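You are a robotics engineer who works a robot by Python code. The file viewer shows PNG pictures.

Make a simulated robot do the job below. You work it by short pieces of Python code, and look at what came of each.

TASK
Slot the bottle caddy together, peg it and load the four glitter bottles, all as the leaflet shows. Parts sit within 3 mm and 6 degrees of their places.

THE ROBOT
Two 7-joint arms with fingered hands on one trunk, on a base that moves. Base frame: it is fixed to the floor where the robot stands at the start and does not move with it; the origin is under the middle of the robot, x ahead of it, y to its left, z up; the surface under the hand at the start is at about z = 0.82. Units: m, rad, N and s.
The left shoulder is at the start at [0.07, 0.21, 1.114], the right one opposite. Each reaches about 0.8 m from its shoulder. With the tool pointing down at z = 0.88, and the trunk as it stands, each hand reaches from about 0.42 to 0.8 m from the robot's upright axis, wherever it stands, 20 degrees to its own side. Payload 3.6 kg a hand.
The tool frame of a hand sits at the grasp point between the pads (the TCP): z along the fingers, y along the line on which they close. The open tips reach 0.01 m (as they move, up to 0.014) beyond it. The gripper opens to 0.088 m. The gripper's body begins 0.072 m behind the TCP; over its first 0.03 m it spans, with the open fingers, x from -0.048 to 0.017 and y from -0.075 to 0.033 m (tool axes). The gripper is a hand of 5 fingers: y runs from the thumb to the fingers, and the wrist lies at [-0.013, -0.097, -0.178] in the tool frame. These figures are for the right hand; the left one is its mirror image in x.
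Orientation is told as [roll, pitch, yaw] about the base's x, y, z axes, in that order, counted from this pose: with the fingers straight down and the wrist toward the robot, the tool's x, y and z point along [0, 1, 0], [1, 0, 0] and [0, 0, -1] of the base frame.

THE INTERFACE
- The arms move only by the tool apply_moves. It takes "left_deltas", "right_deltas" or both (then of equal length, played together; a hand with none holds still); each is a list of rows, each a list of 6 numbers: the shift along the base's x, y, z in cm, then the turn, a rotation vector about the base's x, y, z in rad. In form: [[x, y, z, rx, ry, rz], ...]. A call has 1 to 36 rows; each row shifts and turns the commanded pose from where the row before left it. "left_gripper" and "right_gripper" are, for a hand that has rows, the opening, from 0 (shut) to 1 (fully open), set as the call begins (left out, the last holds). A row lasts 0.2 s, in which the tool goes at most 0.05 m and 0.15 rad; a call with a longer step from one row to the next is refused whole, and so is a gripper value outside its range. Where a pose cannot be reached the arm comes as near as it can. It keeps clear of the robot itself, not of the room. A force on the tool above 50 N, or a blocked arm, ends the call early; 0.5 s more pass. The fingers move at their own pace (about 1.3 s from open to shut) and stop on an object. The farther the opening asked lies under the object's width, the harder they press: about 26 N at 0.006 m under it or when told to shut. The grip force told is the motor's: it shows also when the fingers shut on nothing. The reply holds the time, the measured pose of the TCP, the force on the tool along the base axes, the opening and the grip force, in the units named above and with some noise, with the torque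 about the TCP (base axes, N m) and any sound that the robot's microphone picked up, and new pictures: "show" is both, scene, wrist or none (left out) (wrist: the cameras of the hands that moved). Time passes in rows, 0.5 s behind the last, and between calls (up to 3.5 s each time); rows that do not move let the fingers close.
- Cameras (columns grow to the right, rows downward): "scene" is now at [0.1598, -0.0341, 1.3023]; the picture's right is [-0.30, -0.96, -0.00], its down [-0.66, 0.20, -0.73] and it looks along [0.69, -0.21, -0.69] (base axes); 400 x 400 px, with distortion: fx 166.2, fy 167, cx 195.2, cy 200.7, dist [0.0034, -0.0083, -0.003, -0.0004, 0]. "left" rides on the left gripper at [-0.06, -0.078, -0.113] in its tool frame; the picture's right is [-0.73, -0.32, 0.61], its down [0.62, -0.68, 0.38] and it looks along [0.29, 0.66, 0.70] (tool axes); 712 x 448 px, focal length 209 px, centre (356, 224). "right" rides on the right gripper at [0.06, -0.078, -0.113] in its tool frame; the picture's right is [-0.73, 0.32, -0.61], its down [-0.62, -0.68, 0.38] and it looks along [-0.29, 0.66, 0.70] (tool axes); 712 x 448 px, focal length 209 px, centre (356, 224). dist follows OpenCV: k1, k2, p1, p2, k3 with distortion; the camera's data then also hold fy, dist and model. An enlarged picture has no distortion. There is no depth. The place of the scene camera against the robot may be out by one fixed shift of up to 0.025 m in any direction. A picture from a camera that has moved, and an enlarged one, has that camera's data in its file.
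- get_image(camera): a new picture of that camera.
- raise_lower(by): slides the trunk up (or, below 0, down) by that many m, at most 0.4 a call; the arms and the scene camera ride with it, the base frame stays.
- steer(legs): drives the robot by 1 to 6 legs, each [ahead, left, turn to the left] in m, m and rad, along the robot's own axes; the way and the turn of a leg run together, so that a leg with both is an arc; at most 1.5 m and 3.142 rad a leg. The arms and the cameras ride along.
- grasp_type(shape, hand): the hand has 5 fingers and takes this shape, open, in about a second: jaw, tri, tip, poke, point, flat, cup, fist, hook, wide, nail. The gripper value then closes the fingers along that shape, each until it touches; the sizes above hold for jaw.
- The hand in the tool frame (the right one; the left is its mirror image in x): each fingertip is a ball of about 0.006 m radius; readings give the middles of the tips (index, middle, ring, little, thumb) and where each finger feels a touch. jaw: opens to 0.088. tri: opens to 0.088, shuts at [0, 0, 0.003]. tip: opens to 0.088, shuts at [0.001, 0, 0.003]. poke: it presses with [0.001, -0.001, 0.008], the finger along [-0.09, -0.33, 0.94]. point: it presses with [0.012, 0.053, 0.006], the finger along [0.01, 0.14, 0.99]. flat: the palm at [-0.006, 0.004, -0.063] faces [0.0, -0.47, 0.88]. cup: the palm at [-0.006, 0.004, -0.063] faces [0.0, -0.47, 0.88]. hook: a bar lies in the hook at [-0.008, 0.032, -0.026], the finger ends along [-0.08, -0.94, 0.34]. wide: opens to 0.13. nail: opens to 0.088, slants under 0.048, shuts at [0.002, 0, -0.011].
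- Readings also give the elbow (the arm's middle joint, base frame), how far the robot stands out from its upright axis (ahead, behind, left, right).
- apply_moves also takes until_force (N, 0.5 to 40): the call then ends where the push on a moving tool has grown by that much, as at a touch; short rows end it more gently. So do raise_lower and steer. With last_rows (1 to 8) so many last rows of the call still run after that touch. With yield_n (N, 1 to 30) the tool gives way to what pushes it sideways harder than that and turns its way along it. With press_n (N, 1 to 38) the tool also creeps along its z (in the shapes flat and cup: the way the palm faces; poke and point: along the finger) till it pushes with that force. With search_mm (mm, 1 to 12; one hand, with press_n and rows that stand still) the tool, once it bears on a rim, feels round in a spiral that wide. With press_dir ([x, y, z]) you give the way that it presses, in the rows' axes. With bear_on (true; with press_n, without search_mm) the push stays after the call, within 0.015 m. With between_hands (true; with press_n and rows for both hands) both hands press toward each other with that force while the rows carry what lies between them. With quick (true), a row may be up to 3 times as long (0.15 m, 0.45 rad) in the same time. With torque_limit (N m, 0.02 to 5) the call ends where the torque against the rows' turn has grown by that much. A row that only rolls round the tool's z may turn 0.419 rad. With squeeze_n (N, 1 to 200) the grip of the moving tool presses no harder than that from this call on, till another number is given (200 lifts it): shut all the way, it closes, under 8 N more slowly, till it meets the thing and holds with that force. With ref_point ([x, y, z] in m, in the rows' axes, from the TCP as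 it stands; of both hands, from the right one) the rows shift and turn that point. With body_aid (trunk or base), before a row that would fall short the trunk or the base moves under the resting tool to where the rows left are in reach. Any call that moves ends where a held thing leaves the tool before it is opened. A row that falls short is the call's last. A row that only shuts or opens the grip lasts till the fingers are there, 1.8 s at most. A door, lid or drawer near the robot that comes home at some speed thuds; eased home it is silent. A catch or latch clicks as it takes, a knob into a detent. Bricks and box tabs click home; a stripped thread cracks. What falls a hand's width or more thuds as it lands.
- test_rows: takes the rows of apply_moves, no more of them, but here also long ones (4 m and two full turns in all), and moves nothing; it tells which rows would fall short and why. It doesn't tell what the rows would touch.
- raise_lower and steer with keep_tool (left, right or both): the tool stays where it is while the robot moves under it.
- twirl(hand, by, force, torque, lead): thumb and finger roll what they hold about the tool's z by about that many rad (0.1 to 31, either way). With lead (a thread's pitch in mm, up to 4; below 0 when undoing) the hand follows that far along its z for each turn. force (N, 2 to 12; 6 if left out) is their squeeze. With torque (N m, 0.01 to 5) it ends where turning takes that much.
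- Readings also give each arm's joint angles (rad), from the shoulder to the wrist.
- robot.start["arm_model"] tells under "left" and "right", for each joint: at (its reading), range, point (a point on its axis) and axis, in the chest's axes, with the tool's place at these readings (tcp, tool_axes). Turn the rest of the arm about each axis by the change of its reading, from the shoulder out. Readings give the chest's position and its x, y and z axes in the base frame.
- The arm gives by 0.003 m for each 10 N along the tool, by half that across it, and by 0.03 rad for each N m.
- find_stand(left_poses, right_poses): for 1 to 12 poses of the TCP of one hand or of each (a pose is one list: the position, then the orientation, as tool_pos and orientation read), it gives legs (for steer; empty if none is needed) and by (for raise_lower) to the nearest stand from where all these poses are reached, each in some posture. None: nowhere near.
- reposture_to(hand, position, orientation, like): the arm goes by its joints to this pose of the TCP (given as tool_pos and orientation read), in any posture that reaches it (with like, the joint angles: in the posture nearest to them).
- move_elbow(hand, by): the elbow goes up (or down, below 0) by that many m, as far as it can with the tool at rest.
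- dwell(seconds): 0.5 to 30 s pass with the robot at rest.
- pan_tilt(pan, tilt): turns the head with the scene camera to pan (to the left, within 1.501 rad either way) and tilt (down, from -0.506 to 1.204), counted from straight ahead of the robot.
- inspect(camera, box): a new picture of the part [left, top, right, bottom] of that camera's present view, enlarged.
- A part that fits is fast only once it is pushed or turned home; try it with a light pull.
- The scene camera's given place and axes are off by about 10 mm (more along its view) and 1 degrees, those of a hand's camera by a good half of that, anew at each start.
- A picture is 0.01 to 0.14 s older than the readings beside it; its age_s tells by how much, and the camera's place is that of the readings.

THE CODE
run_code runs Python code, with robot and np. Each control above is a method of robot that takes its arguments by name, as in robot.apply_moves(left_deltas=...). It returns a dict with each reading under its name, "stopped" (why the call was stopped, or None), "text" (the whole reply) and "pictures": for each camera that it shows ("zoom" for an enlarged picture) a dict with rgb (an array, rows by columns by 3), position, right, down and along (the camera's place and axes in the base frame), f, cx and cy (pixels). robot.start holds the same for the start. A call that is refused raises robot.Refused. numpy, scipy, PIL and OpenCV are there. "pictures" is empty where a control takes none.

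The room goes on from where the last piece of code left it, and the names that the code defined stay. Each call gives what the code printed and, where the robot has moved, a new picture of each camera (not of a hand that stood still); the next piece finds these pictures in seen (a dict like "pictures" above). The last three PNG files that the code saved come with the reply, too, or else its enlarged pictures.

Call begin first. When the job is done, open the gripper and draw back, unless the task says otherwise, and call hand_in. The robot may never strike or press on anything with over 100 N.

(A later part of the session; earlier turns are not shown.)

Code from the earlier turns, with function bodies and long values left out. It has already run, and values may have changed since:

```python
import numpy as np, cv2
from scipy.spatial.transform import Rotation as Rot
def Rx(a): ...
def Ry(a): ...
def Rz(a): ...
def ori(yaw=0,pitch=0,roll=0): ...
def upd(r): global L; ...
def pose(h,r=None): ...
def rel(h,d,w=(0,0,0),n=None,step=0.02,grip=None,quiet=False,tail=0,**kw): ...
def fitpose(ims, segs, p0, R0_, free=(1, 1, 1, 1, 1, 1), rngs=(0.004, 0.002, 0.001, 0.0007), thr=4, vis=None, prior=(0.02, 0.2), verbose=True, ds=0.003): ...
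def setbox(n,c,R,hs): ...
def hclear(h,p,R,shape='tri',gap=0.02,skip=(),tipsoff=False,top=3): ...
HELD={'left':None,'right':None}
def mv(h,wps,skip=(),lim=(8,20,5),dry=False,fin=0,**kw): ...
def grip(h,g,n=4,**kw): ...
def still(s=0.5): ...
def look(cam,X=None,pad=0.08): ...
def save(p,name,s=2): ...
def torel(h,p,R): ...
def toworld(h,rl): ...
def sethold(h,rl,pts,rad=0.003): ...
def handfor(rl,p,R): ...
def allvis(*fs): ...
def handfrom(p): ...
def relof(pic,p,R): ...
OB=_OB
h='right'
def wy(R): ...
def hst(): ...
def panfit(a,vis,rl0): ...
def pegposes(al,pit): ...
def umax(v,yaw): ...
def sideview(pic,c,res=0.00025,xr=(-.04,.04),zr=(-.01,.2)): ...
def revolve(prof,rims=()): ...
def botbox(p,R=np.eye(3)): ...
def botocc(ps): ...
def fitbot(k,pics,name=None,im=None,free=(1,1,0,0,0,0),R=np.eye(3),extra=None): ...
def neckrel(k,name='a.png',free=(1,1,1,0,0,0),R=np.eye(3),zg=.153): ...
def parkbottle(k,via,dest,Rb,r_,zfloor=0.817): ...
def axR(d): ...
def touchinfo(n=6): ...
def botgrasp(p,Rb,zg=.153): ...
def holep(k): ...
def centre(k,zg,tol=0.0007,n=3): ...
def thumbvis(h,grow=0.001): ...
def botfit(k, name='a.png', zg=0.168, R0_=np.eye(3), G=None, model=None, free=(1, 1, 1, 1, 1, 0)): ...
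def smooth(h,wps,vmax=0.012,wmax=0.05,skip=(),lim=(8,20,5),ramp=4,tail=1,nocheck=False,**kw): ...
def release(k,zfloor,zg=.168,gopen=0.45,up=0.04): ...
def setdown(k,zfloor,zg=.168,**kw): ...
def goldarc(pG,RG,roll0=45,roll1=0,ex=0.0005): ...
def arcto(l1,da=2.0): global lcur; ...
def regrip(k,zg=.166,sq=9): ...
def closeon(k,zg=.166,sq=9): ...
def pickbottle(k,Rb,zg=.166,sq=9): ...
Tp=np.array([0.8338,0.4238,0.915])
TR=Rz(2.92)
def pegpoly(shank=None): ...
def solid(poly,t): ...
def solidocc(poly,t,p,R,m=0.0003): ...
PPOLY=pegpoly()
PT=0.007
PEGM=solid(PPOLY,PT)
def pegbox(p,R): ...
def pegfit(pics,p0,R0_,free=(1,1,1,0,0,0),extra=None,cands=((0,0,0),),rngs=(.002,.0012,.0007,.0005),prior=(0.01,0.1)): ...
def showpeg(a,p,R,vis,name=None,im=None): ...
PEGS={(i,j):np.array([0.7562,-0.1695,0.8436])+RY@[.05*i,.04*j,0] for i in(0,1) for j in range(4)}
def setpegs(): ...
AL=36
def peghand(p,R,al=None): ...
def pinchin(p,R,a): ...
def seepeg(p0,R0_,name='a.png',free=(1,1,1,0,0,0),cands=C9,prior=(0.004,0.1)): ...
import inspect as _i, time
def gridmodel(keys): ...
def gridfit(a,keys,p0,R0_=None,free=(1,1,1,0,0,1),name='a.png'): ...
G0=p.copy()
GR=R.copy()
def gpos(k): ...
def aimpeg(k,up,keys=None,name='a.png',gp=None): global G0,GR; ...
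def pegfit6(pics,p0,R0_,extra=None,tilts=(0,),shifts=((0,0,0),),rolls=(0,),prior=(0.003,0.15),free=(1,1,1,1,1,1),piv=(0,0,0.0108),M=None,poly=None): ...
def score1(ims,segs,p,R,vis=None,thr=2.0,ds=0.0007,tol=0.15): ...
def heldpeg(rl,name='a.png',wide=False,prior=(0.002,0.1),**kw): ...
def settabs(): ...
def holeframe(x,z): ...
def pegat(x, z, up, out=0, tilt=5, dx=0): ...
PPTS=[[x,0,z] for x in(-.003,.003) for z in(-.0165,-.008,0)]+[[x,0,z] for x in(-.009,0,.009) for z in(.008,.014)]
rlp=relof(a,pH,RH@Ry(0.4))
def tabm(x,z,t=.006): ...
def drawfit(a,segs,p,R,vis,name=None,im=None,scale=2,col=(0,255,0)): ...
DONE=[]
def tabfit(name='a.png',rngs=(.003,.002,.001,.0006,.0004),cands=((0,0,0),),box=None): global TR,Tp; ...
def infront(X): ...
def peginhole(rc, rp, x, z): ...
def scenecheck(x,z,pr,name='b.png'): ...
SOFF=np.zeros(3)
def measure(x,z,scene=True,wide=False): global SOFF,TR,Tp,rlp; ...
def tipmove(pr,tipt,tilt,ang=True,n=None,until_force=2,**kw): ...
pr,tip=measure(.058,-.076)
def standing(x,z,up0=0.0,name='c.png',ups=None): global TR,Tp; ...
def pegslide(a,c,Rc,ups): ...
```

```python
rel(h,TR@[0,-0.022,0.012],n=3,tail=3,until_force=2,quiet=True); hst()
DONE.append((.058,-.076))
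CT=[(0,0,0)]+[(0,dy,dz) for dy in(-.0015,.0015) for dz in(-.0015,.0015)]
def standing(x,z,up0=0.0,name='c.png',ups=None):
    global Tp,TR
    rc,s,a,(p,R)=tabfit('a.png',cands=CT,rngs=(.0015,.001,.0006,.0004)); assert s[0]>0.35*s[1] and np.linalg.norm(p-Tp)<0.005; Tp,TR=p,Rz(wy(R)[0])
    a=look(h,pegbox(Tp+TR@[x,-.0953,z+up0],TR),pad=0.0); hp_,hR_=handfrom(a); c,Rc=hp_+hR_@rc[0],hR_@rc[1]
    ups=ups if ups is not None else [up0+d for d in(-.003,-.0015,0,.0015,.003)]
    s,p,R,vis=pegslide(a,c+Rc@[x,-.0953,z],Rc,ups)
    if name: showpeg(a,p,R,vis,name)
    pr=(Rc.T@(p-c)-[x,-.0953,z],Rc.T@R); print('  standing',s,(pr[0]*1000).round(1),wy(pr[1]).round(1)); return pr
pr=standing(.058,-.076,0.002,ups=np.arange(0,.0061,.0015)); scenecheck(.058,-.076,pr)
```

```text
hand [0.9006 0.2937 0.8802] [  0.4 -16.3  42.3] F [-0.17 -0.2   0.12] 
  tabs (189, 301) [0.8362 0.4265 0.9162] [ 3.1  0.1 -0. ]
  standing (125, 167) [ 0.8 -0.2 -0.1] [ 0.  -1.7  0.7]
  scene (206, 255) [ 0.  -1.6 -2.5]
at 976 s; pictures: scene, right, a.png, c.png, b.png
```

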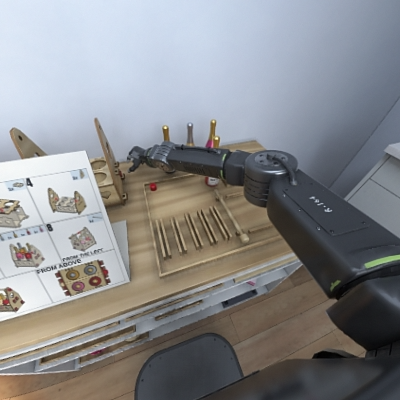

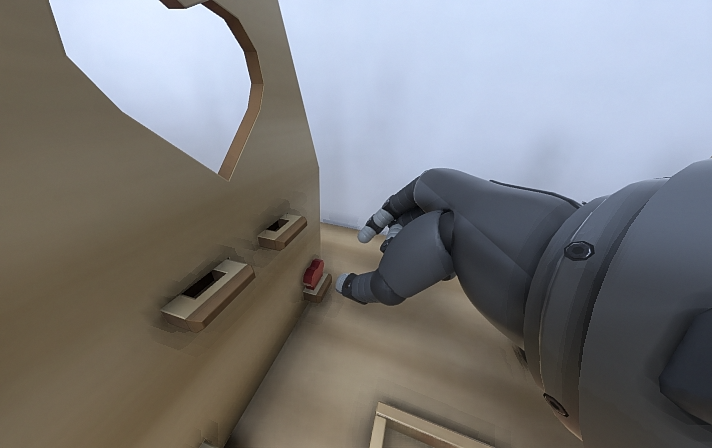

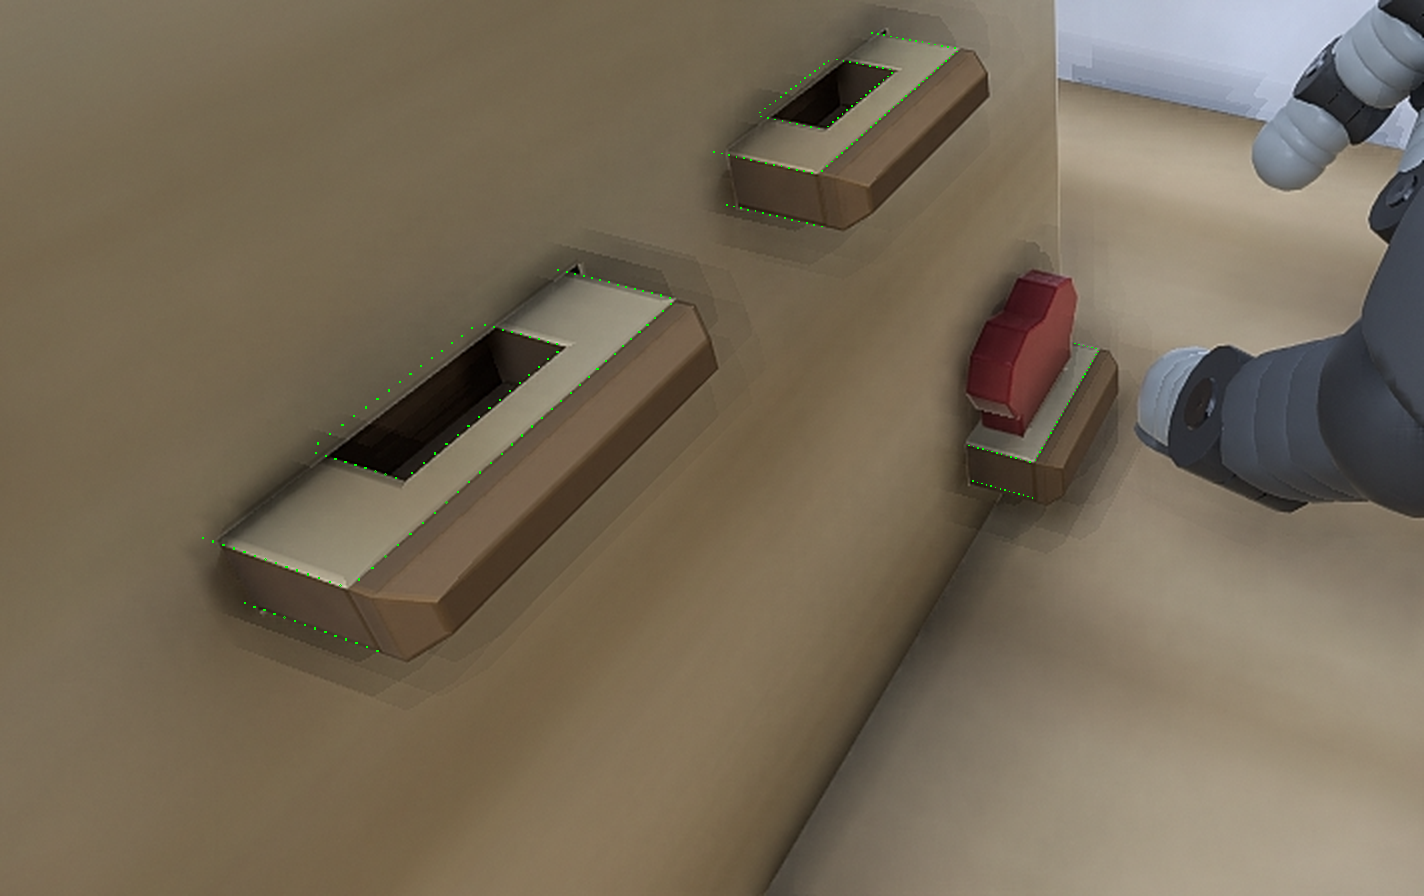

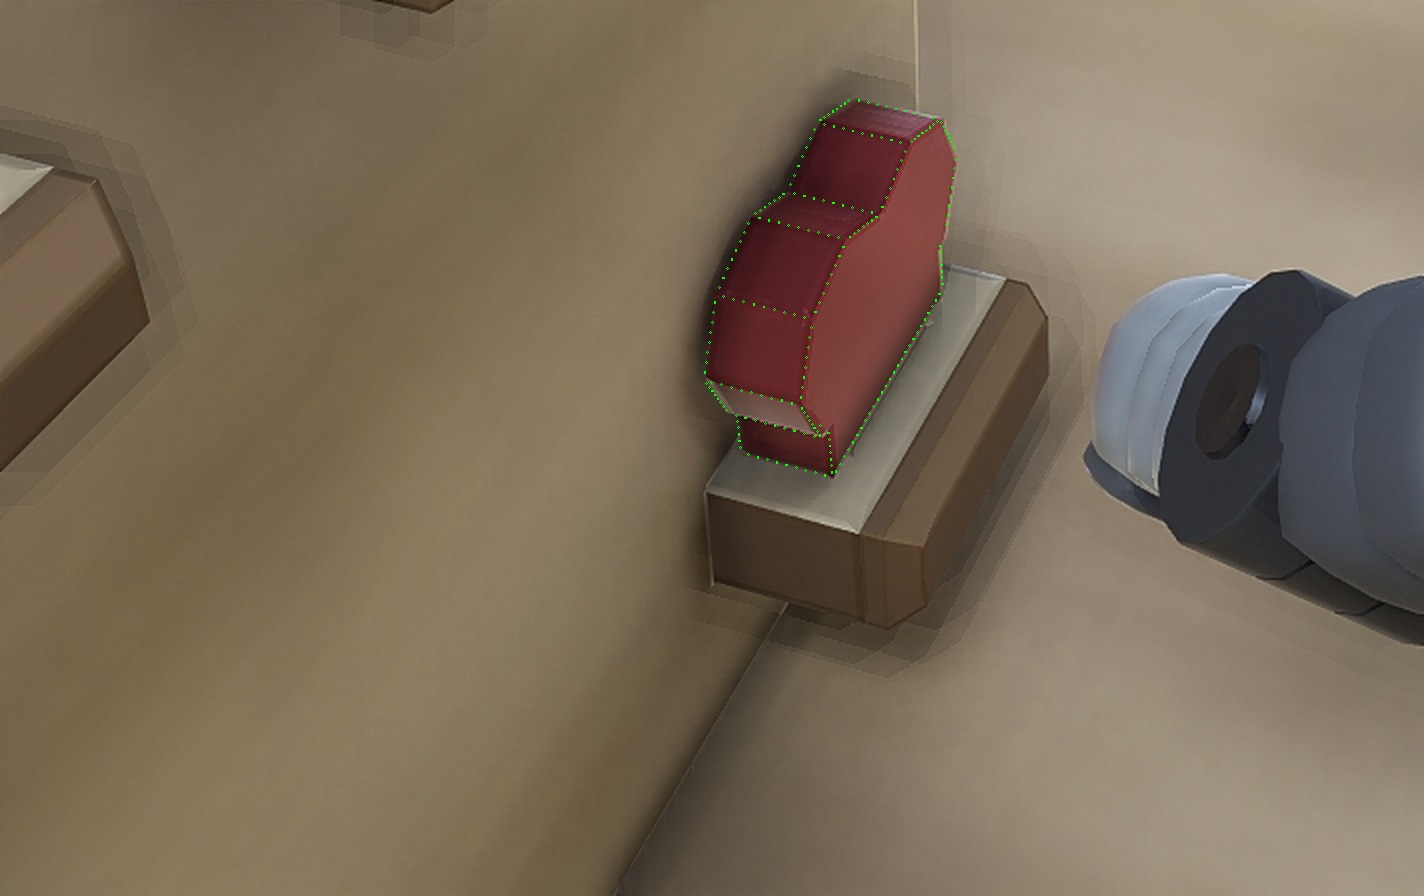

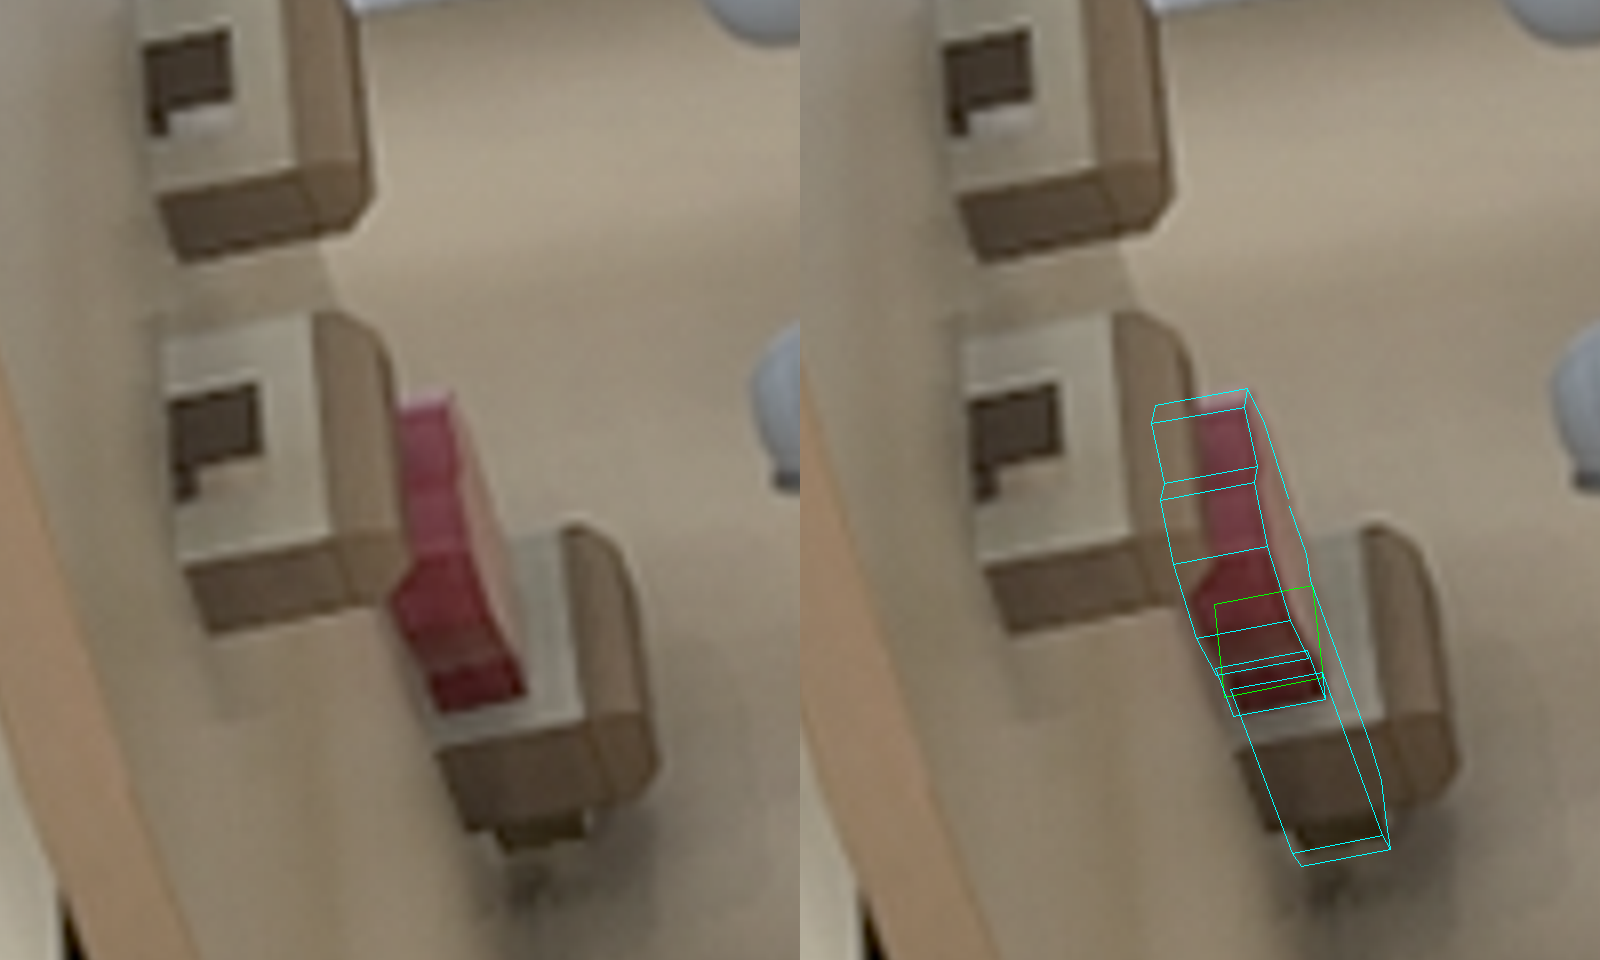

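```python
PCP=np.array([0.0015,-0.0005,0.0068]); GPEG=np.array([0,-0.0013,0.0106])
PFULL=pegpoly((19,[(4.5,-19),(6,-16.5),(6,0)])); PEGF=solid(PFULL,PT); TIP=np.array([0,0,-.019])
for k in PEGS: PEGS[k]=gpos(k)
setpegs()
def setdone():
    for n in [n for n in OB if n.startswith('pin')]: OB.pop(n)
    for i,(x,z) in enumerate(DONE): setbox('pin%d'%i,Tp+TR@[x,-.0953,z+.009],TR,[.012,.0035,.009])
setdone()
def topeg(k):
    ph,Rh=peghand(gpos(k),GR); ph=ph+[0.002,-0.005,0.004]*np.array([1,1,1])*0+HOFF; p0,R0_=pose(h); wps=[]
    if p0[1]>0.1: wps=[(np.array([min(p0[0],0.84),0.24,max(p0[2]+0.04,0.96)]),R0_),(np.array([0.68,0.12,1.03]),Rh),(np.array([0.68,-0.08,1.0]),Rh)]
    wps+=[(ph+[-0.01,-0.015,0.06],Rh),(ph+[0,0,0.028],Rh)]
    mv(h,wps,step=0.03,grip=0.38); still(0.5)
HOFF=np.array([0.002,0,0.001])
def aimpeg(k,up,keys=None,name='a.png',wide=False):
    global G0,GR
    keys=keys or [q for q in PEGS if q[1]<=k[1]+2 and q!=(k[0]+1,k[1])]
    a=look(h,np.vstack([pegbox(gpos(q),GR) for q in keys]),pad=0.0); best=None
    for d in ([(0,0,0),(.002,0,0),(-.002,0,0),(0,.002,0),(0,-.002,0)] if wide else [(0,0,0)]):
        r=gridfit(a,keys,G0+d,GR,name=None,free=(1,1,1,0,0,1) if len(keys)>2 else (1,1,1,0,0,0))
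        if best is None or r[0][0]>best[0][0]: best=r
    s,p,R=best
    if s[0]<0.7*s[1] and not wide: return aimpeg(k,up,keys,name,True)
    assert s[0]>0.6*s[1] and np.linalg.norm(p-G0)<0.006,(s,p-G0); G0,GR=p,R
    if name: drawfit(a,gridmodel(keys),G0,GR,None,name)
    hp_,hR_=handfrom(a); pt,Rt=peghand(gpos(k),GR); d=pt+[0,0,up]-hp_; w=Rot.from_matrix(Rt@hR_.T).as_rotvec()
    print(' grid',s,G0.round(4),wy(GR)[0],'d',(d*1000).round(1),'w',np.degrees(w).round(2),'pinch in peg',(pinchin(gpos(k),GR,a)*1000).round(1))
    return d,w
def descend(k):
    d,w=aimpeg(k,0.012); rel(h,d,w,step=0.008,tail=2,until_force=2,quiet=True)
    for i in range(4):
        d,w=aimpeg(k,0.0)
        if abs(d[0])<0.001 and abs(d[1])<0.0005 and abs(d[2])<0.0007: break
        r=rel(h,d*(1 if i==0 else 0.8),w*(i==0),step=0.004,tail=2,until_force=2,quiet=True); assert not r['stopped']
    else: raise RuntimeError('not centred')
def takepeg(k):
    global rlp
    grip(h,0.0,n=8,squeeze_n=6,quiet=True); t=L[h+'_touch']; assert t[0] is not None and t[4] is not None and all(x is None for x in t[1:4])
    rlp=torel(h,gpos(k),GR); rlp=(PCP-rlp[1]@GPEG,rlp[1])
    rlp,s,a=heldpeg(rlp,'b.png',shifts=[(x,0,0) for x in(-.001,0,.001)])
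    rel(h,[0,0,0.006],n=3,until_force=3,quiet=True); r=rel(h,[0,0,0.028],n=5,tail=1,until_force=3,quiet=True); assert not r['stopped']
    PEGS.pop(k); setpegs(); rlp,s,a=heldpeg(rlp,'c.png',wide=True); sethold(h,rlp,PPTS,0.0035)
kp=(1,0); topeg(kp); descend(kp); takepeg(kp)
```

```text
check {'hand': (15, 'peg10', 39), 'arm': (69, 'red'), 'held': (999,), 'margin': 0.39, 'err': 0.0002, 'q': array([ 1.4 ,  1.04, -1.49,  0.87,  2.35, -0.89, -0.28])} 
t=983.0 stop=None baseT=(0.172,0.249,-0.3) chest_z=1.0816
 right: p=[ 0.8073 -0.1743  0.8874] ypr=[-1.5 -3.7 35.8] F=[ 0.5  0.4 -0.3] M=[-0.01  0.01 -0.02] gap=0.034 gf=0.0 el=[ 0.413 -0.208  1.052] q=[ 1.36  1.04 -1.43  0.89  2.3  -0.88 -0.26]
  | stops so far: 1
  arm clear (158, 'block')
 grid (128, 158) [ 0.7579 -0.1699  0.8429] 1.35 d [  0.7  -0.5 -17.1] w [0.32 0.07 0.11] pinch in peg [-0.7 -0.8 39.6]
 grid (136, 163) [ 0.758  -0.1693  0.8422] 1.28 d [  0.4   0.3 -11.5] w [-0.3   0.02  0.06] pinch in peg [-0.4 -1.6 22.1]
 grid (144, 167) [ 0.7575 -0.1694  0.841 ] 1.29 d [-0.3 -0.  -0.9] w [ 0.28 -0.16  0.09] pinch in peg [ 0.3 -1.3 11.5]
 grid (146, 171) [ 0.7573 -0.1706  0.8427] 1.24 d [-0.5  0.3  0.4] w [ 0.2  -0.1   0.06] pinch in peg [ 0.5 -1.7 10.2]
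  held (48, 80) [ 0.8022 -0.1686  0.845 ] [5.2 6.  2.9] pinch [ 4.3 -2.5  8.6] turned [2.7 6.1 3.8] gap 0.0178 [[0.2, 8.9, 1.8], [-0.5, -10.7, 2.4]]
  held (55, 83) [ 0.8021 -0.1666  0.8779] [5.6 9.4 1.7] pinch [ 4.1 -2.7  9. ] turned [-1.2  3.5  0.3] gap 0.0178 [[1.3, 9.0, 1.8], [0.1, -9.9, 1.7]]
at 992 s; pictures: scene, right, a.png, b.png, c.png
```

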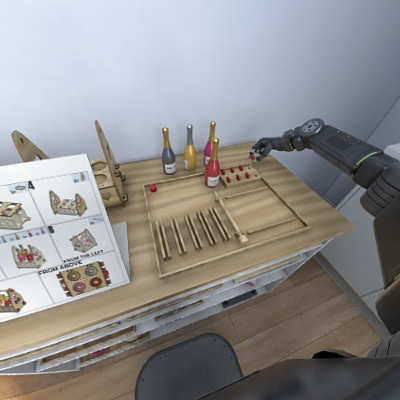

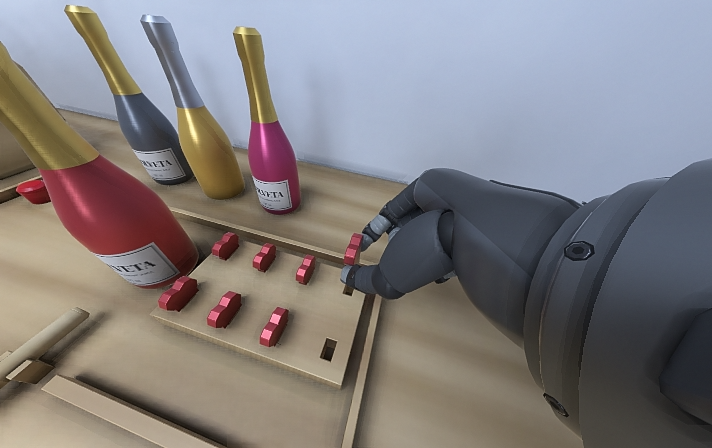

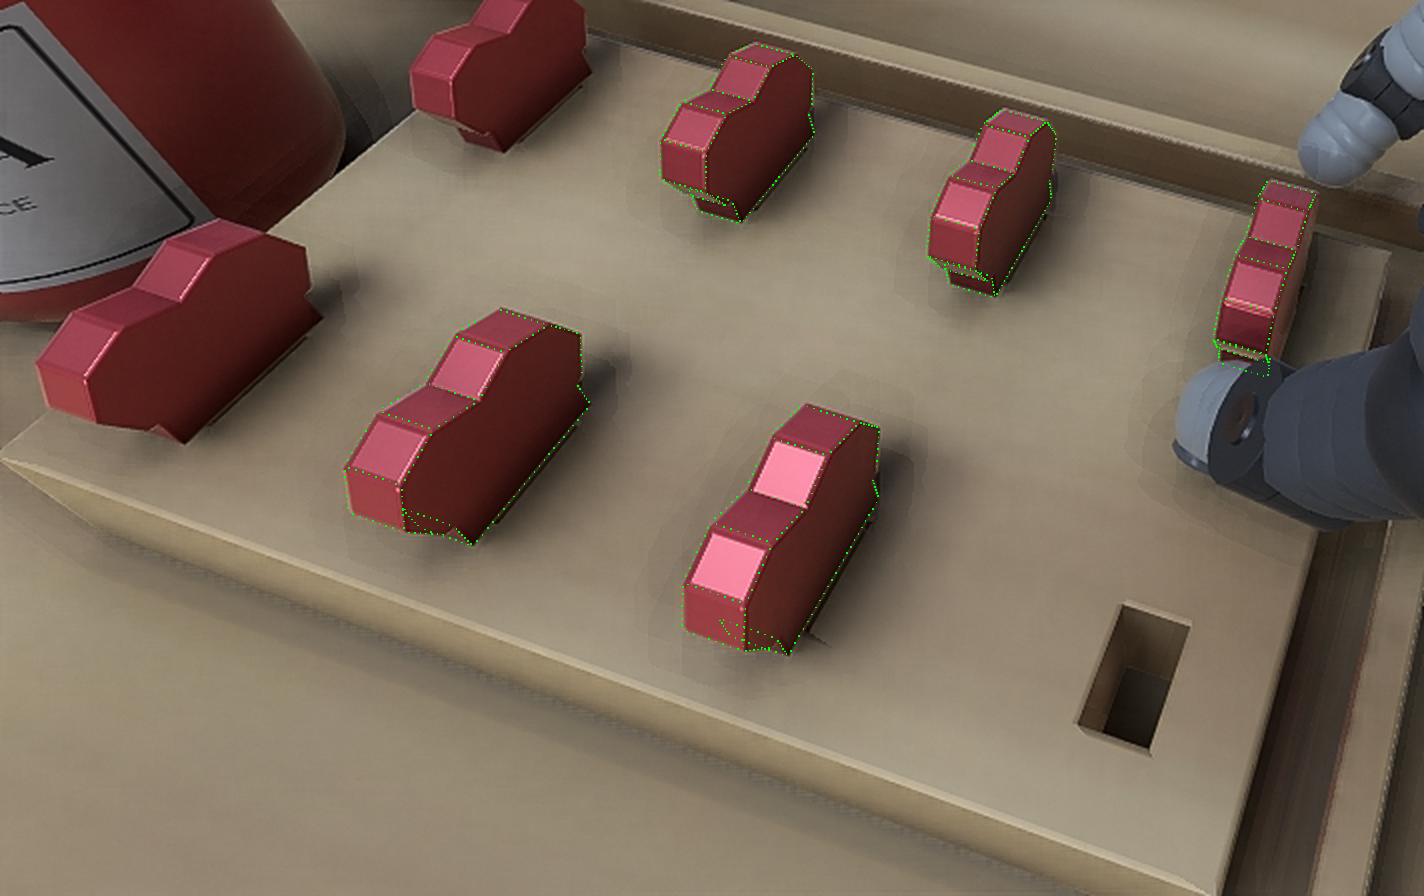

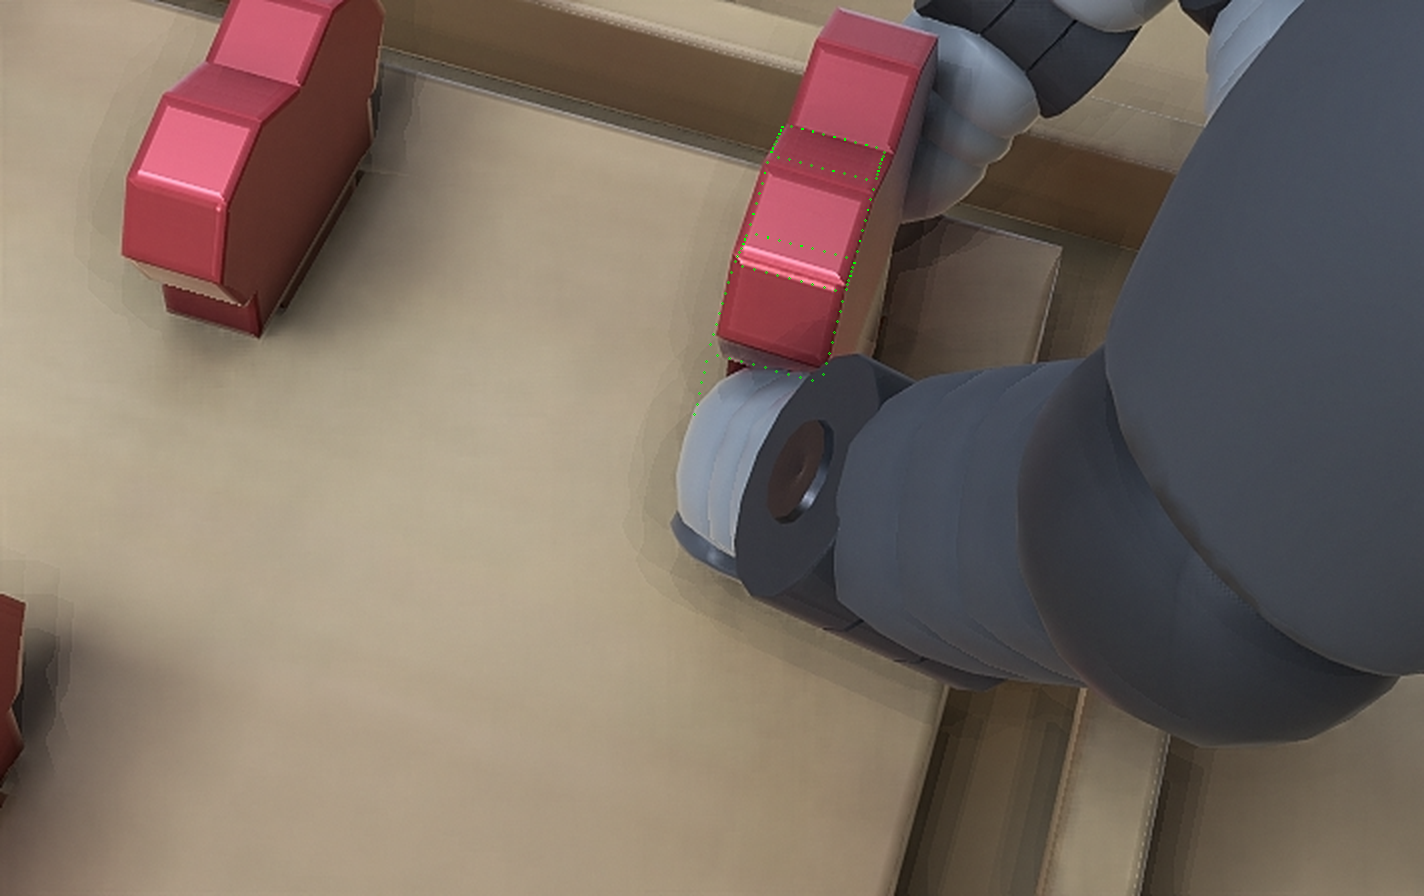

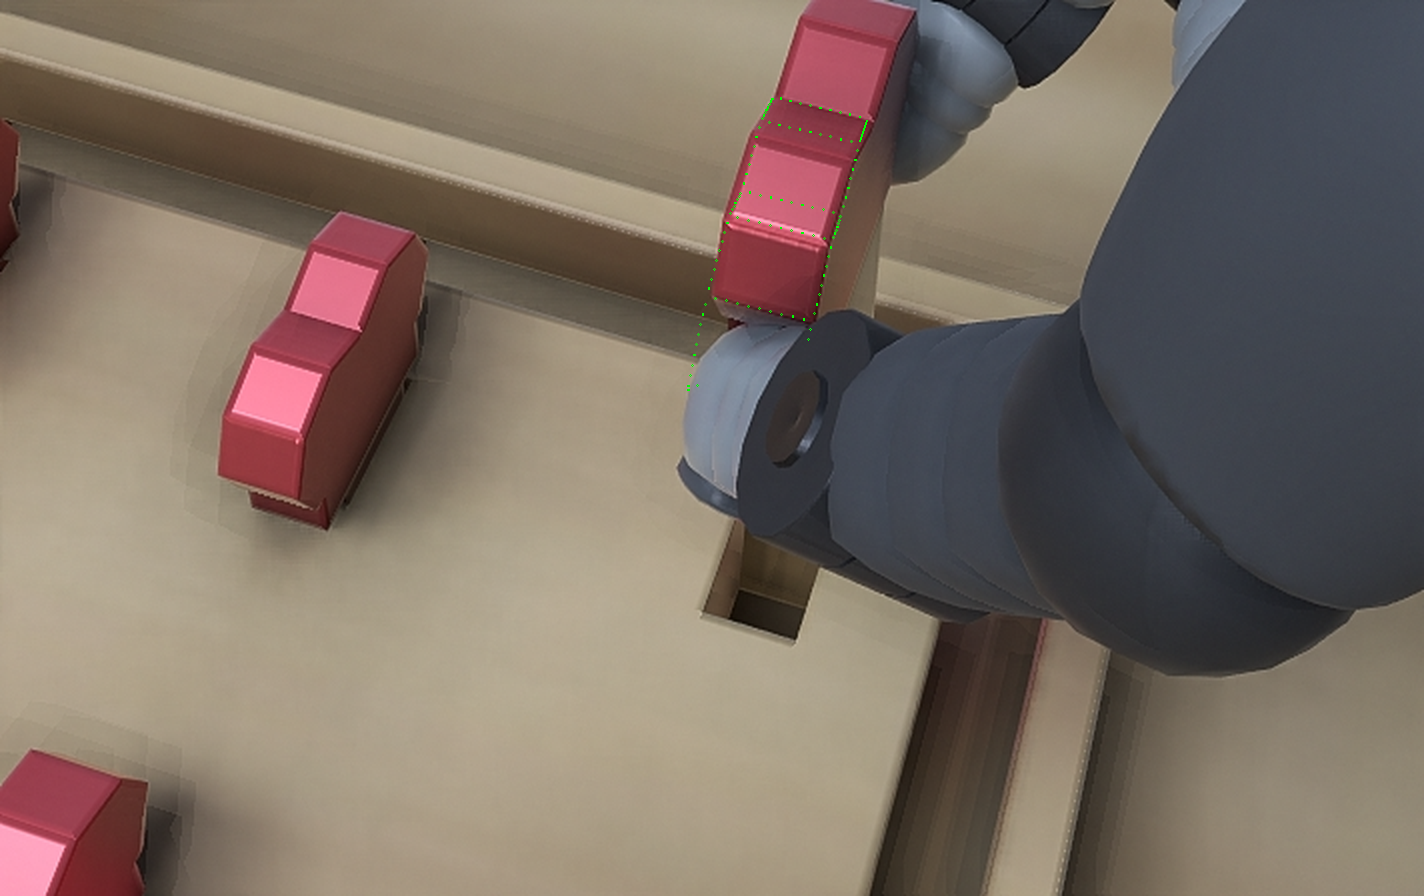

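```python
def heldpeg(rl,name='a.png',wide=False,prior=(0.002,0.1),**kw):
    a=look(h,pegbox(*toworld(h,(PCP-rl[1]@[0,0,0.008],rl[1]))),pad=0.0); hp_,hR_=handfrom(a); p0,R0_=hp_+hR_@rl[0],hR_@rl[1]
    ex=thumbvis(h,grow=0.0003)
    best=pegfit6([a],p0,R0_,extra=ex,prior=prior)
    if wide or best[0][0]<0.72*best[0][1]:
        Rn=hR_@(ori(0,0,AL)@Rx(-4.6)).T
        for zp,tl in((10.5,0),(9,7),(8.5,14),(2.5,0),(2.5,5),(1,0),(4,0),(6,0),(2.5,-5)):
            for dx in(0,.0015,-.0015):
                R=Rn@Ry(tl); r=pegfit6([a],hp_+hR_@PCP-R@[dx,-.001,zp/1000],R,extra=ex,prior=prior)
                if r[0][0]/(r[0][1]+15)>best[0][0]/(best[0][1]+15): best=r
    s,p,R,vis=best
    if name: showpeg(a,p,R,vis,name)
    o=relof(a,p,R); print('  held',s,p.round(4),wy(R).round(1),'pinch',(pinchin(p,R,a)*1000).round(1),'turned',np.degrees(Rot.from_matrix(rl[1].T@o[1]).as_rotvec()).round(1),'gap',L[h+'_finger_gap'],[(np.array(t)*1000).round(1).tolist() for t in L.get(h+'_touch',[]) if t is not None])
    return o,s,a
t0=time.time(); rlp,s,a=heldpeg(rlp,'c.png',wide=True); print(time.time()-t0)
b=look('scene',pegbox(*toworld(h,rlp)),pad=0.0); save(b,'b.png',3)
```

```text
held (101, 131) [ 0.8095 -0.1681  0.8839] [ 0.3 -5.7 -2. ] pinch [-1.4 -1.   2.2] turned [ -3.4 -15.1  -5.3] gap 0.0178 [[1.3, 9.0, 1.8], [0.1, -9.9, 1.7]]
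11.6867995262146
at 992 s; pictures: c.png, b.png
```

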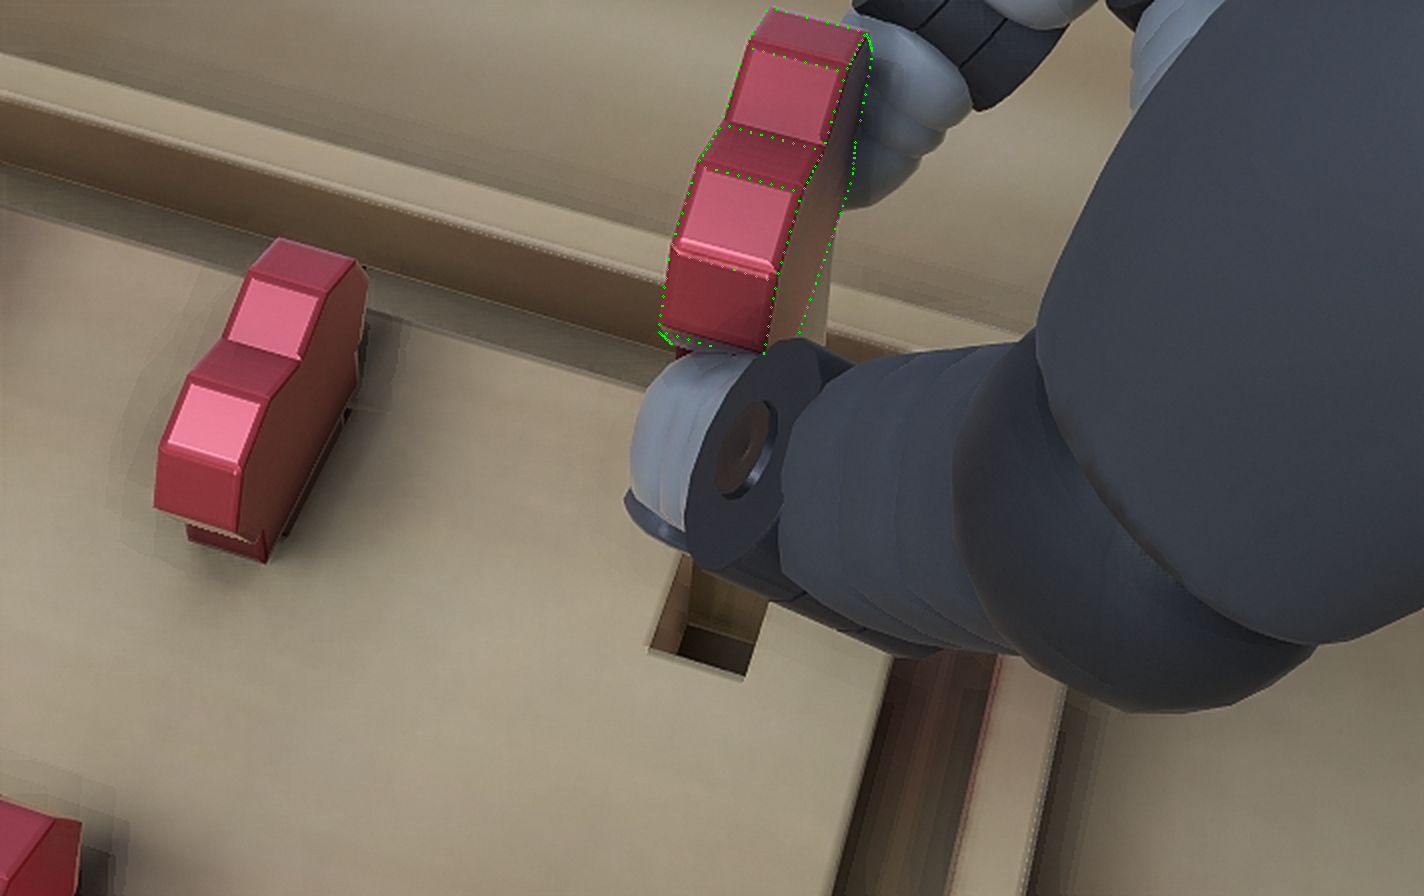

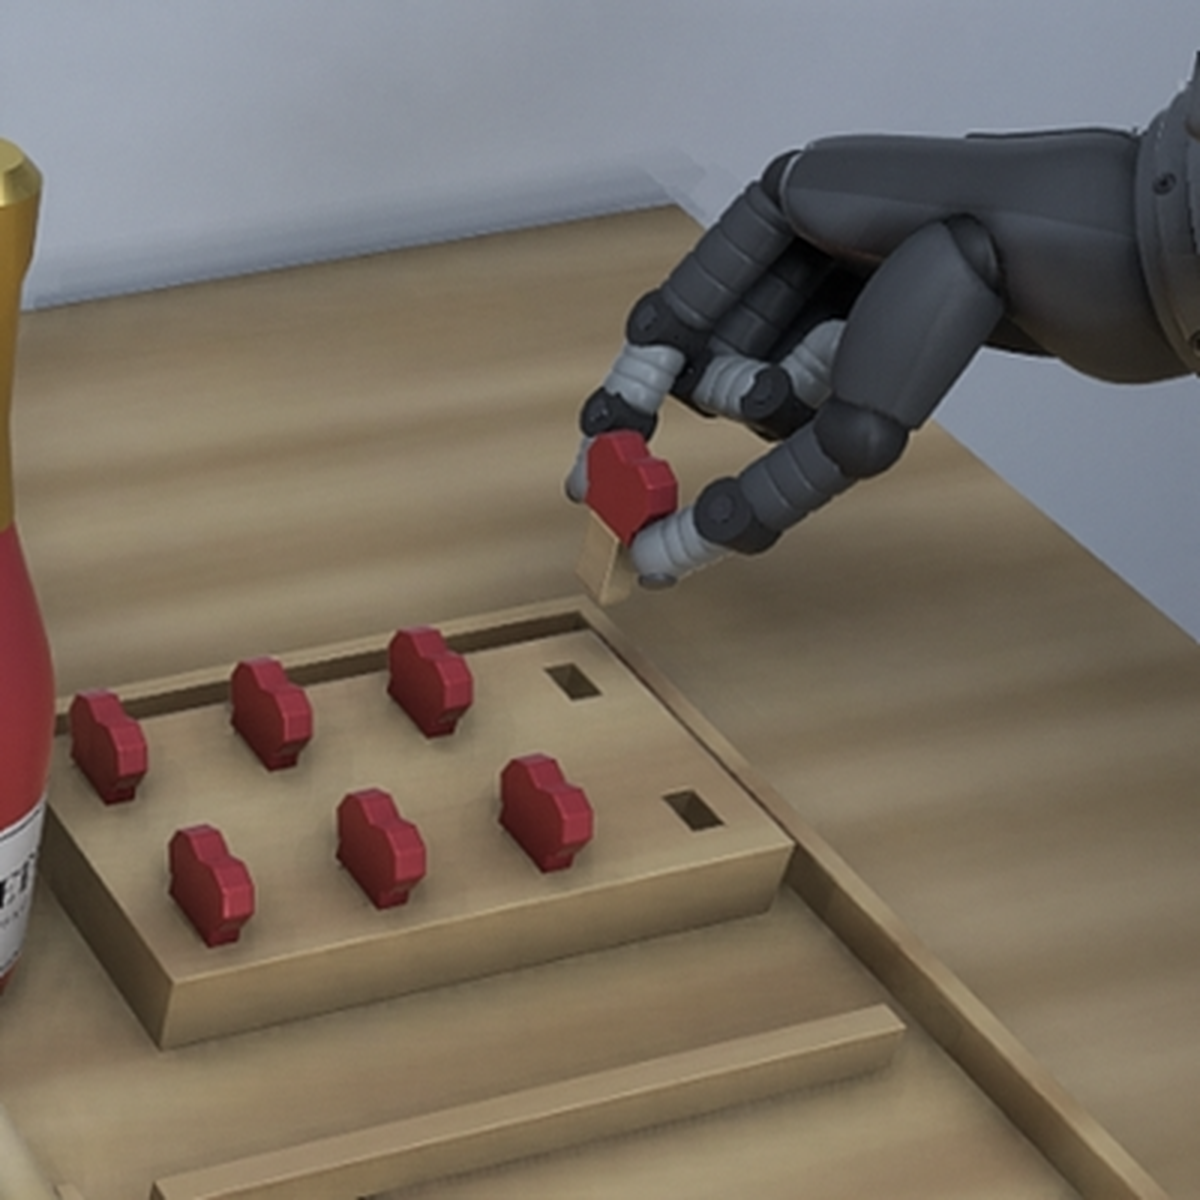

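```python
sethold(h,rlp,PPTS,0.0035)
def pegat(x,z,up,out=0,tilt=5,dx=0):
    c,R_=holeframe(x,z); Rp=R_@Rx(tilt); tip=c+R_@[dx,-out,up]; return tip-Rp@TIP,Rp
def carry(x,z,dry=False):
    ph,Rh=handfor(rlp,*pegat(x,z,0.008,0.012,7)); p0,R0_=pose(h)
    wps=[(p0+[-0.02,-0.01,0.04],R0_),(np.array([0.68,-0.08,1.0]),Rh),(np.array([0.68,0.12,1.03]),Rh),(ph+[-0.02,-0.05,0.06],Rh)]
    if dry: return mv(h,wps+[(ph+[0,-0.015,0.01],Rh),(ph,Rh)],dry=True)
    mv(h,wps,step=0.025,astep=0.08); mv(h,[(ph+[0,-0.015,0.01],Rh),(ph,Rh)],step=0.01,until_force=3,lim=(5,20,4)); still(0.5)
def measure(x,z,scene=True,wide=False):
    global rlp,Tp,TR,SOFF
    rc,s,a,(p,R)=tabfit('a.png',cands=CT,rngs=(.0015,.001,.0006,.0004)); assert s[0]>0.4*s[1] and np.linalg.norm(p-Tp)<0.005
    Tp,TR=p,Rz(wy(R)[0])
    rlp,s2,a2=heldpeg(rlp,'c.png',wide=wide); assert s2[0]>0.62*s2[1]
    pr=peginhole(rc,rlp,x,z); tip=pr[0]+pr[1]@TIP
    print('  TIP',(tip*1000).round(1),'peg ypr',wy(pr[1]).round(1))
    if scene: SOFF=scenecheck(x,z,pr)
    return pr,tip
carry(-.058,-.076); pr,tip=measure(-.058,-.076)
```

```text
check {'hand': (43, 'block', 39), 'arm': (110, 'red'), 'held': (29, 'block'), 'margin': 0.47, 'err': 0.0002, 'q': array([ 1.52,  0.62, -1.58,  1.68,  1.18, -0.64,  1.49])} 
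t=998.3 stop=None baseT=(0.172,0.249,-0.3) chest_z=1.0772
 right: p=[0.7627 0.2585 0.9333] ypr=[ 1.9  2.2 44.9] F=[-0.4  0.1 -0.2] M=[-0.    0.01  0.  ] gap=0.0174 gf=6.0 el=[ 0.505 -0.116  1.068] q=[ 1.55  0.62 -1.61  1.68  1.2  -0.62  1.49]
  | right_touch: [[0.0001, 0.0092, 0.0023], -, -, -, [0.0, -0.0096, 0.002]]
  | stops so far: 1
  arm clear (110, 'red')
check {'hand': (12, 'ER', 23), 'arm': (103, 'red'), 'held': (8, 'tab0R'), 'margin': 0.8, 'err': 0.0001, 'q': array([ 1.44,  0.44, -1.64,  1.48,  1.07, -0.55,  1.55])} 
t=1002.1 stop=None baseT=(0.172,0.249,-0.3) chest_z=1.0772
 right: p=[0.7859 0.306  0.8734] ypr=[ 1.4  2.5 44.4] F=[-0.6 -0.5 -0.5] M=[ 0.    0.02 -0.02] gap=0.0174 gf=5.6 el=[ 0.526 -0.064  1.033] q=[ 1.43  0.44 -1.61  1.48  1.07 -0.57  1.53]
  | right_touch: [[-0.0002, 0.0093, 0.0015], -, -, -, [-0.001, -0.0104, 0.0019]]
  | stops so far: 1
  arm clear (109, 'red')
  tabs (194, 257) [0.8345 0.4243 0.9159] [ 3.1  0.1 -0.1]
  held (118, 134) [0.7856 0.3131 0.8669] [4.3 1.6 5.1] pinch [-1.3 -0.9  2. ] turned [-1.6  1.5  1.2] gap 0.0174 [[0.0, 9.1, 2.3], [0.0, -9.6, 1.9]]
  TIP [  2.7 -11.2   7.8] peg ypr [1.2 1.5 5.3]
  scene (167, 255) [ 0.   0.3 -1. ]
at 1003 s; pictures: scene, right, a.png, c.png, b.png
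```

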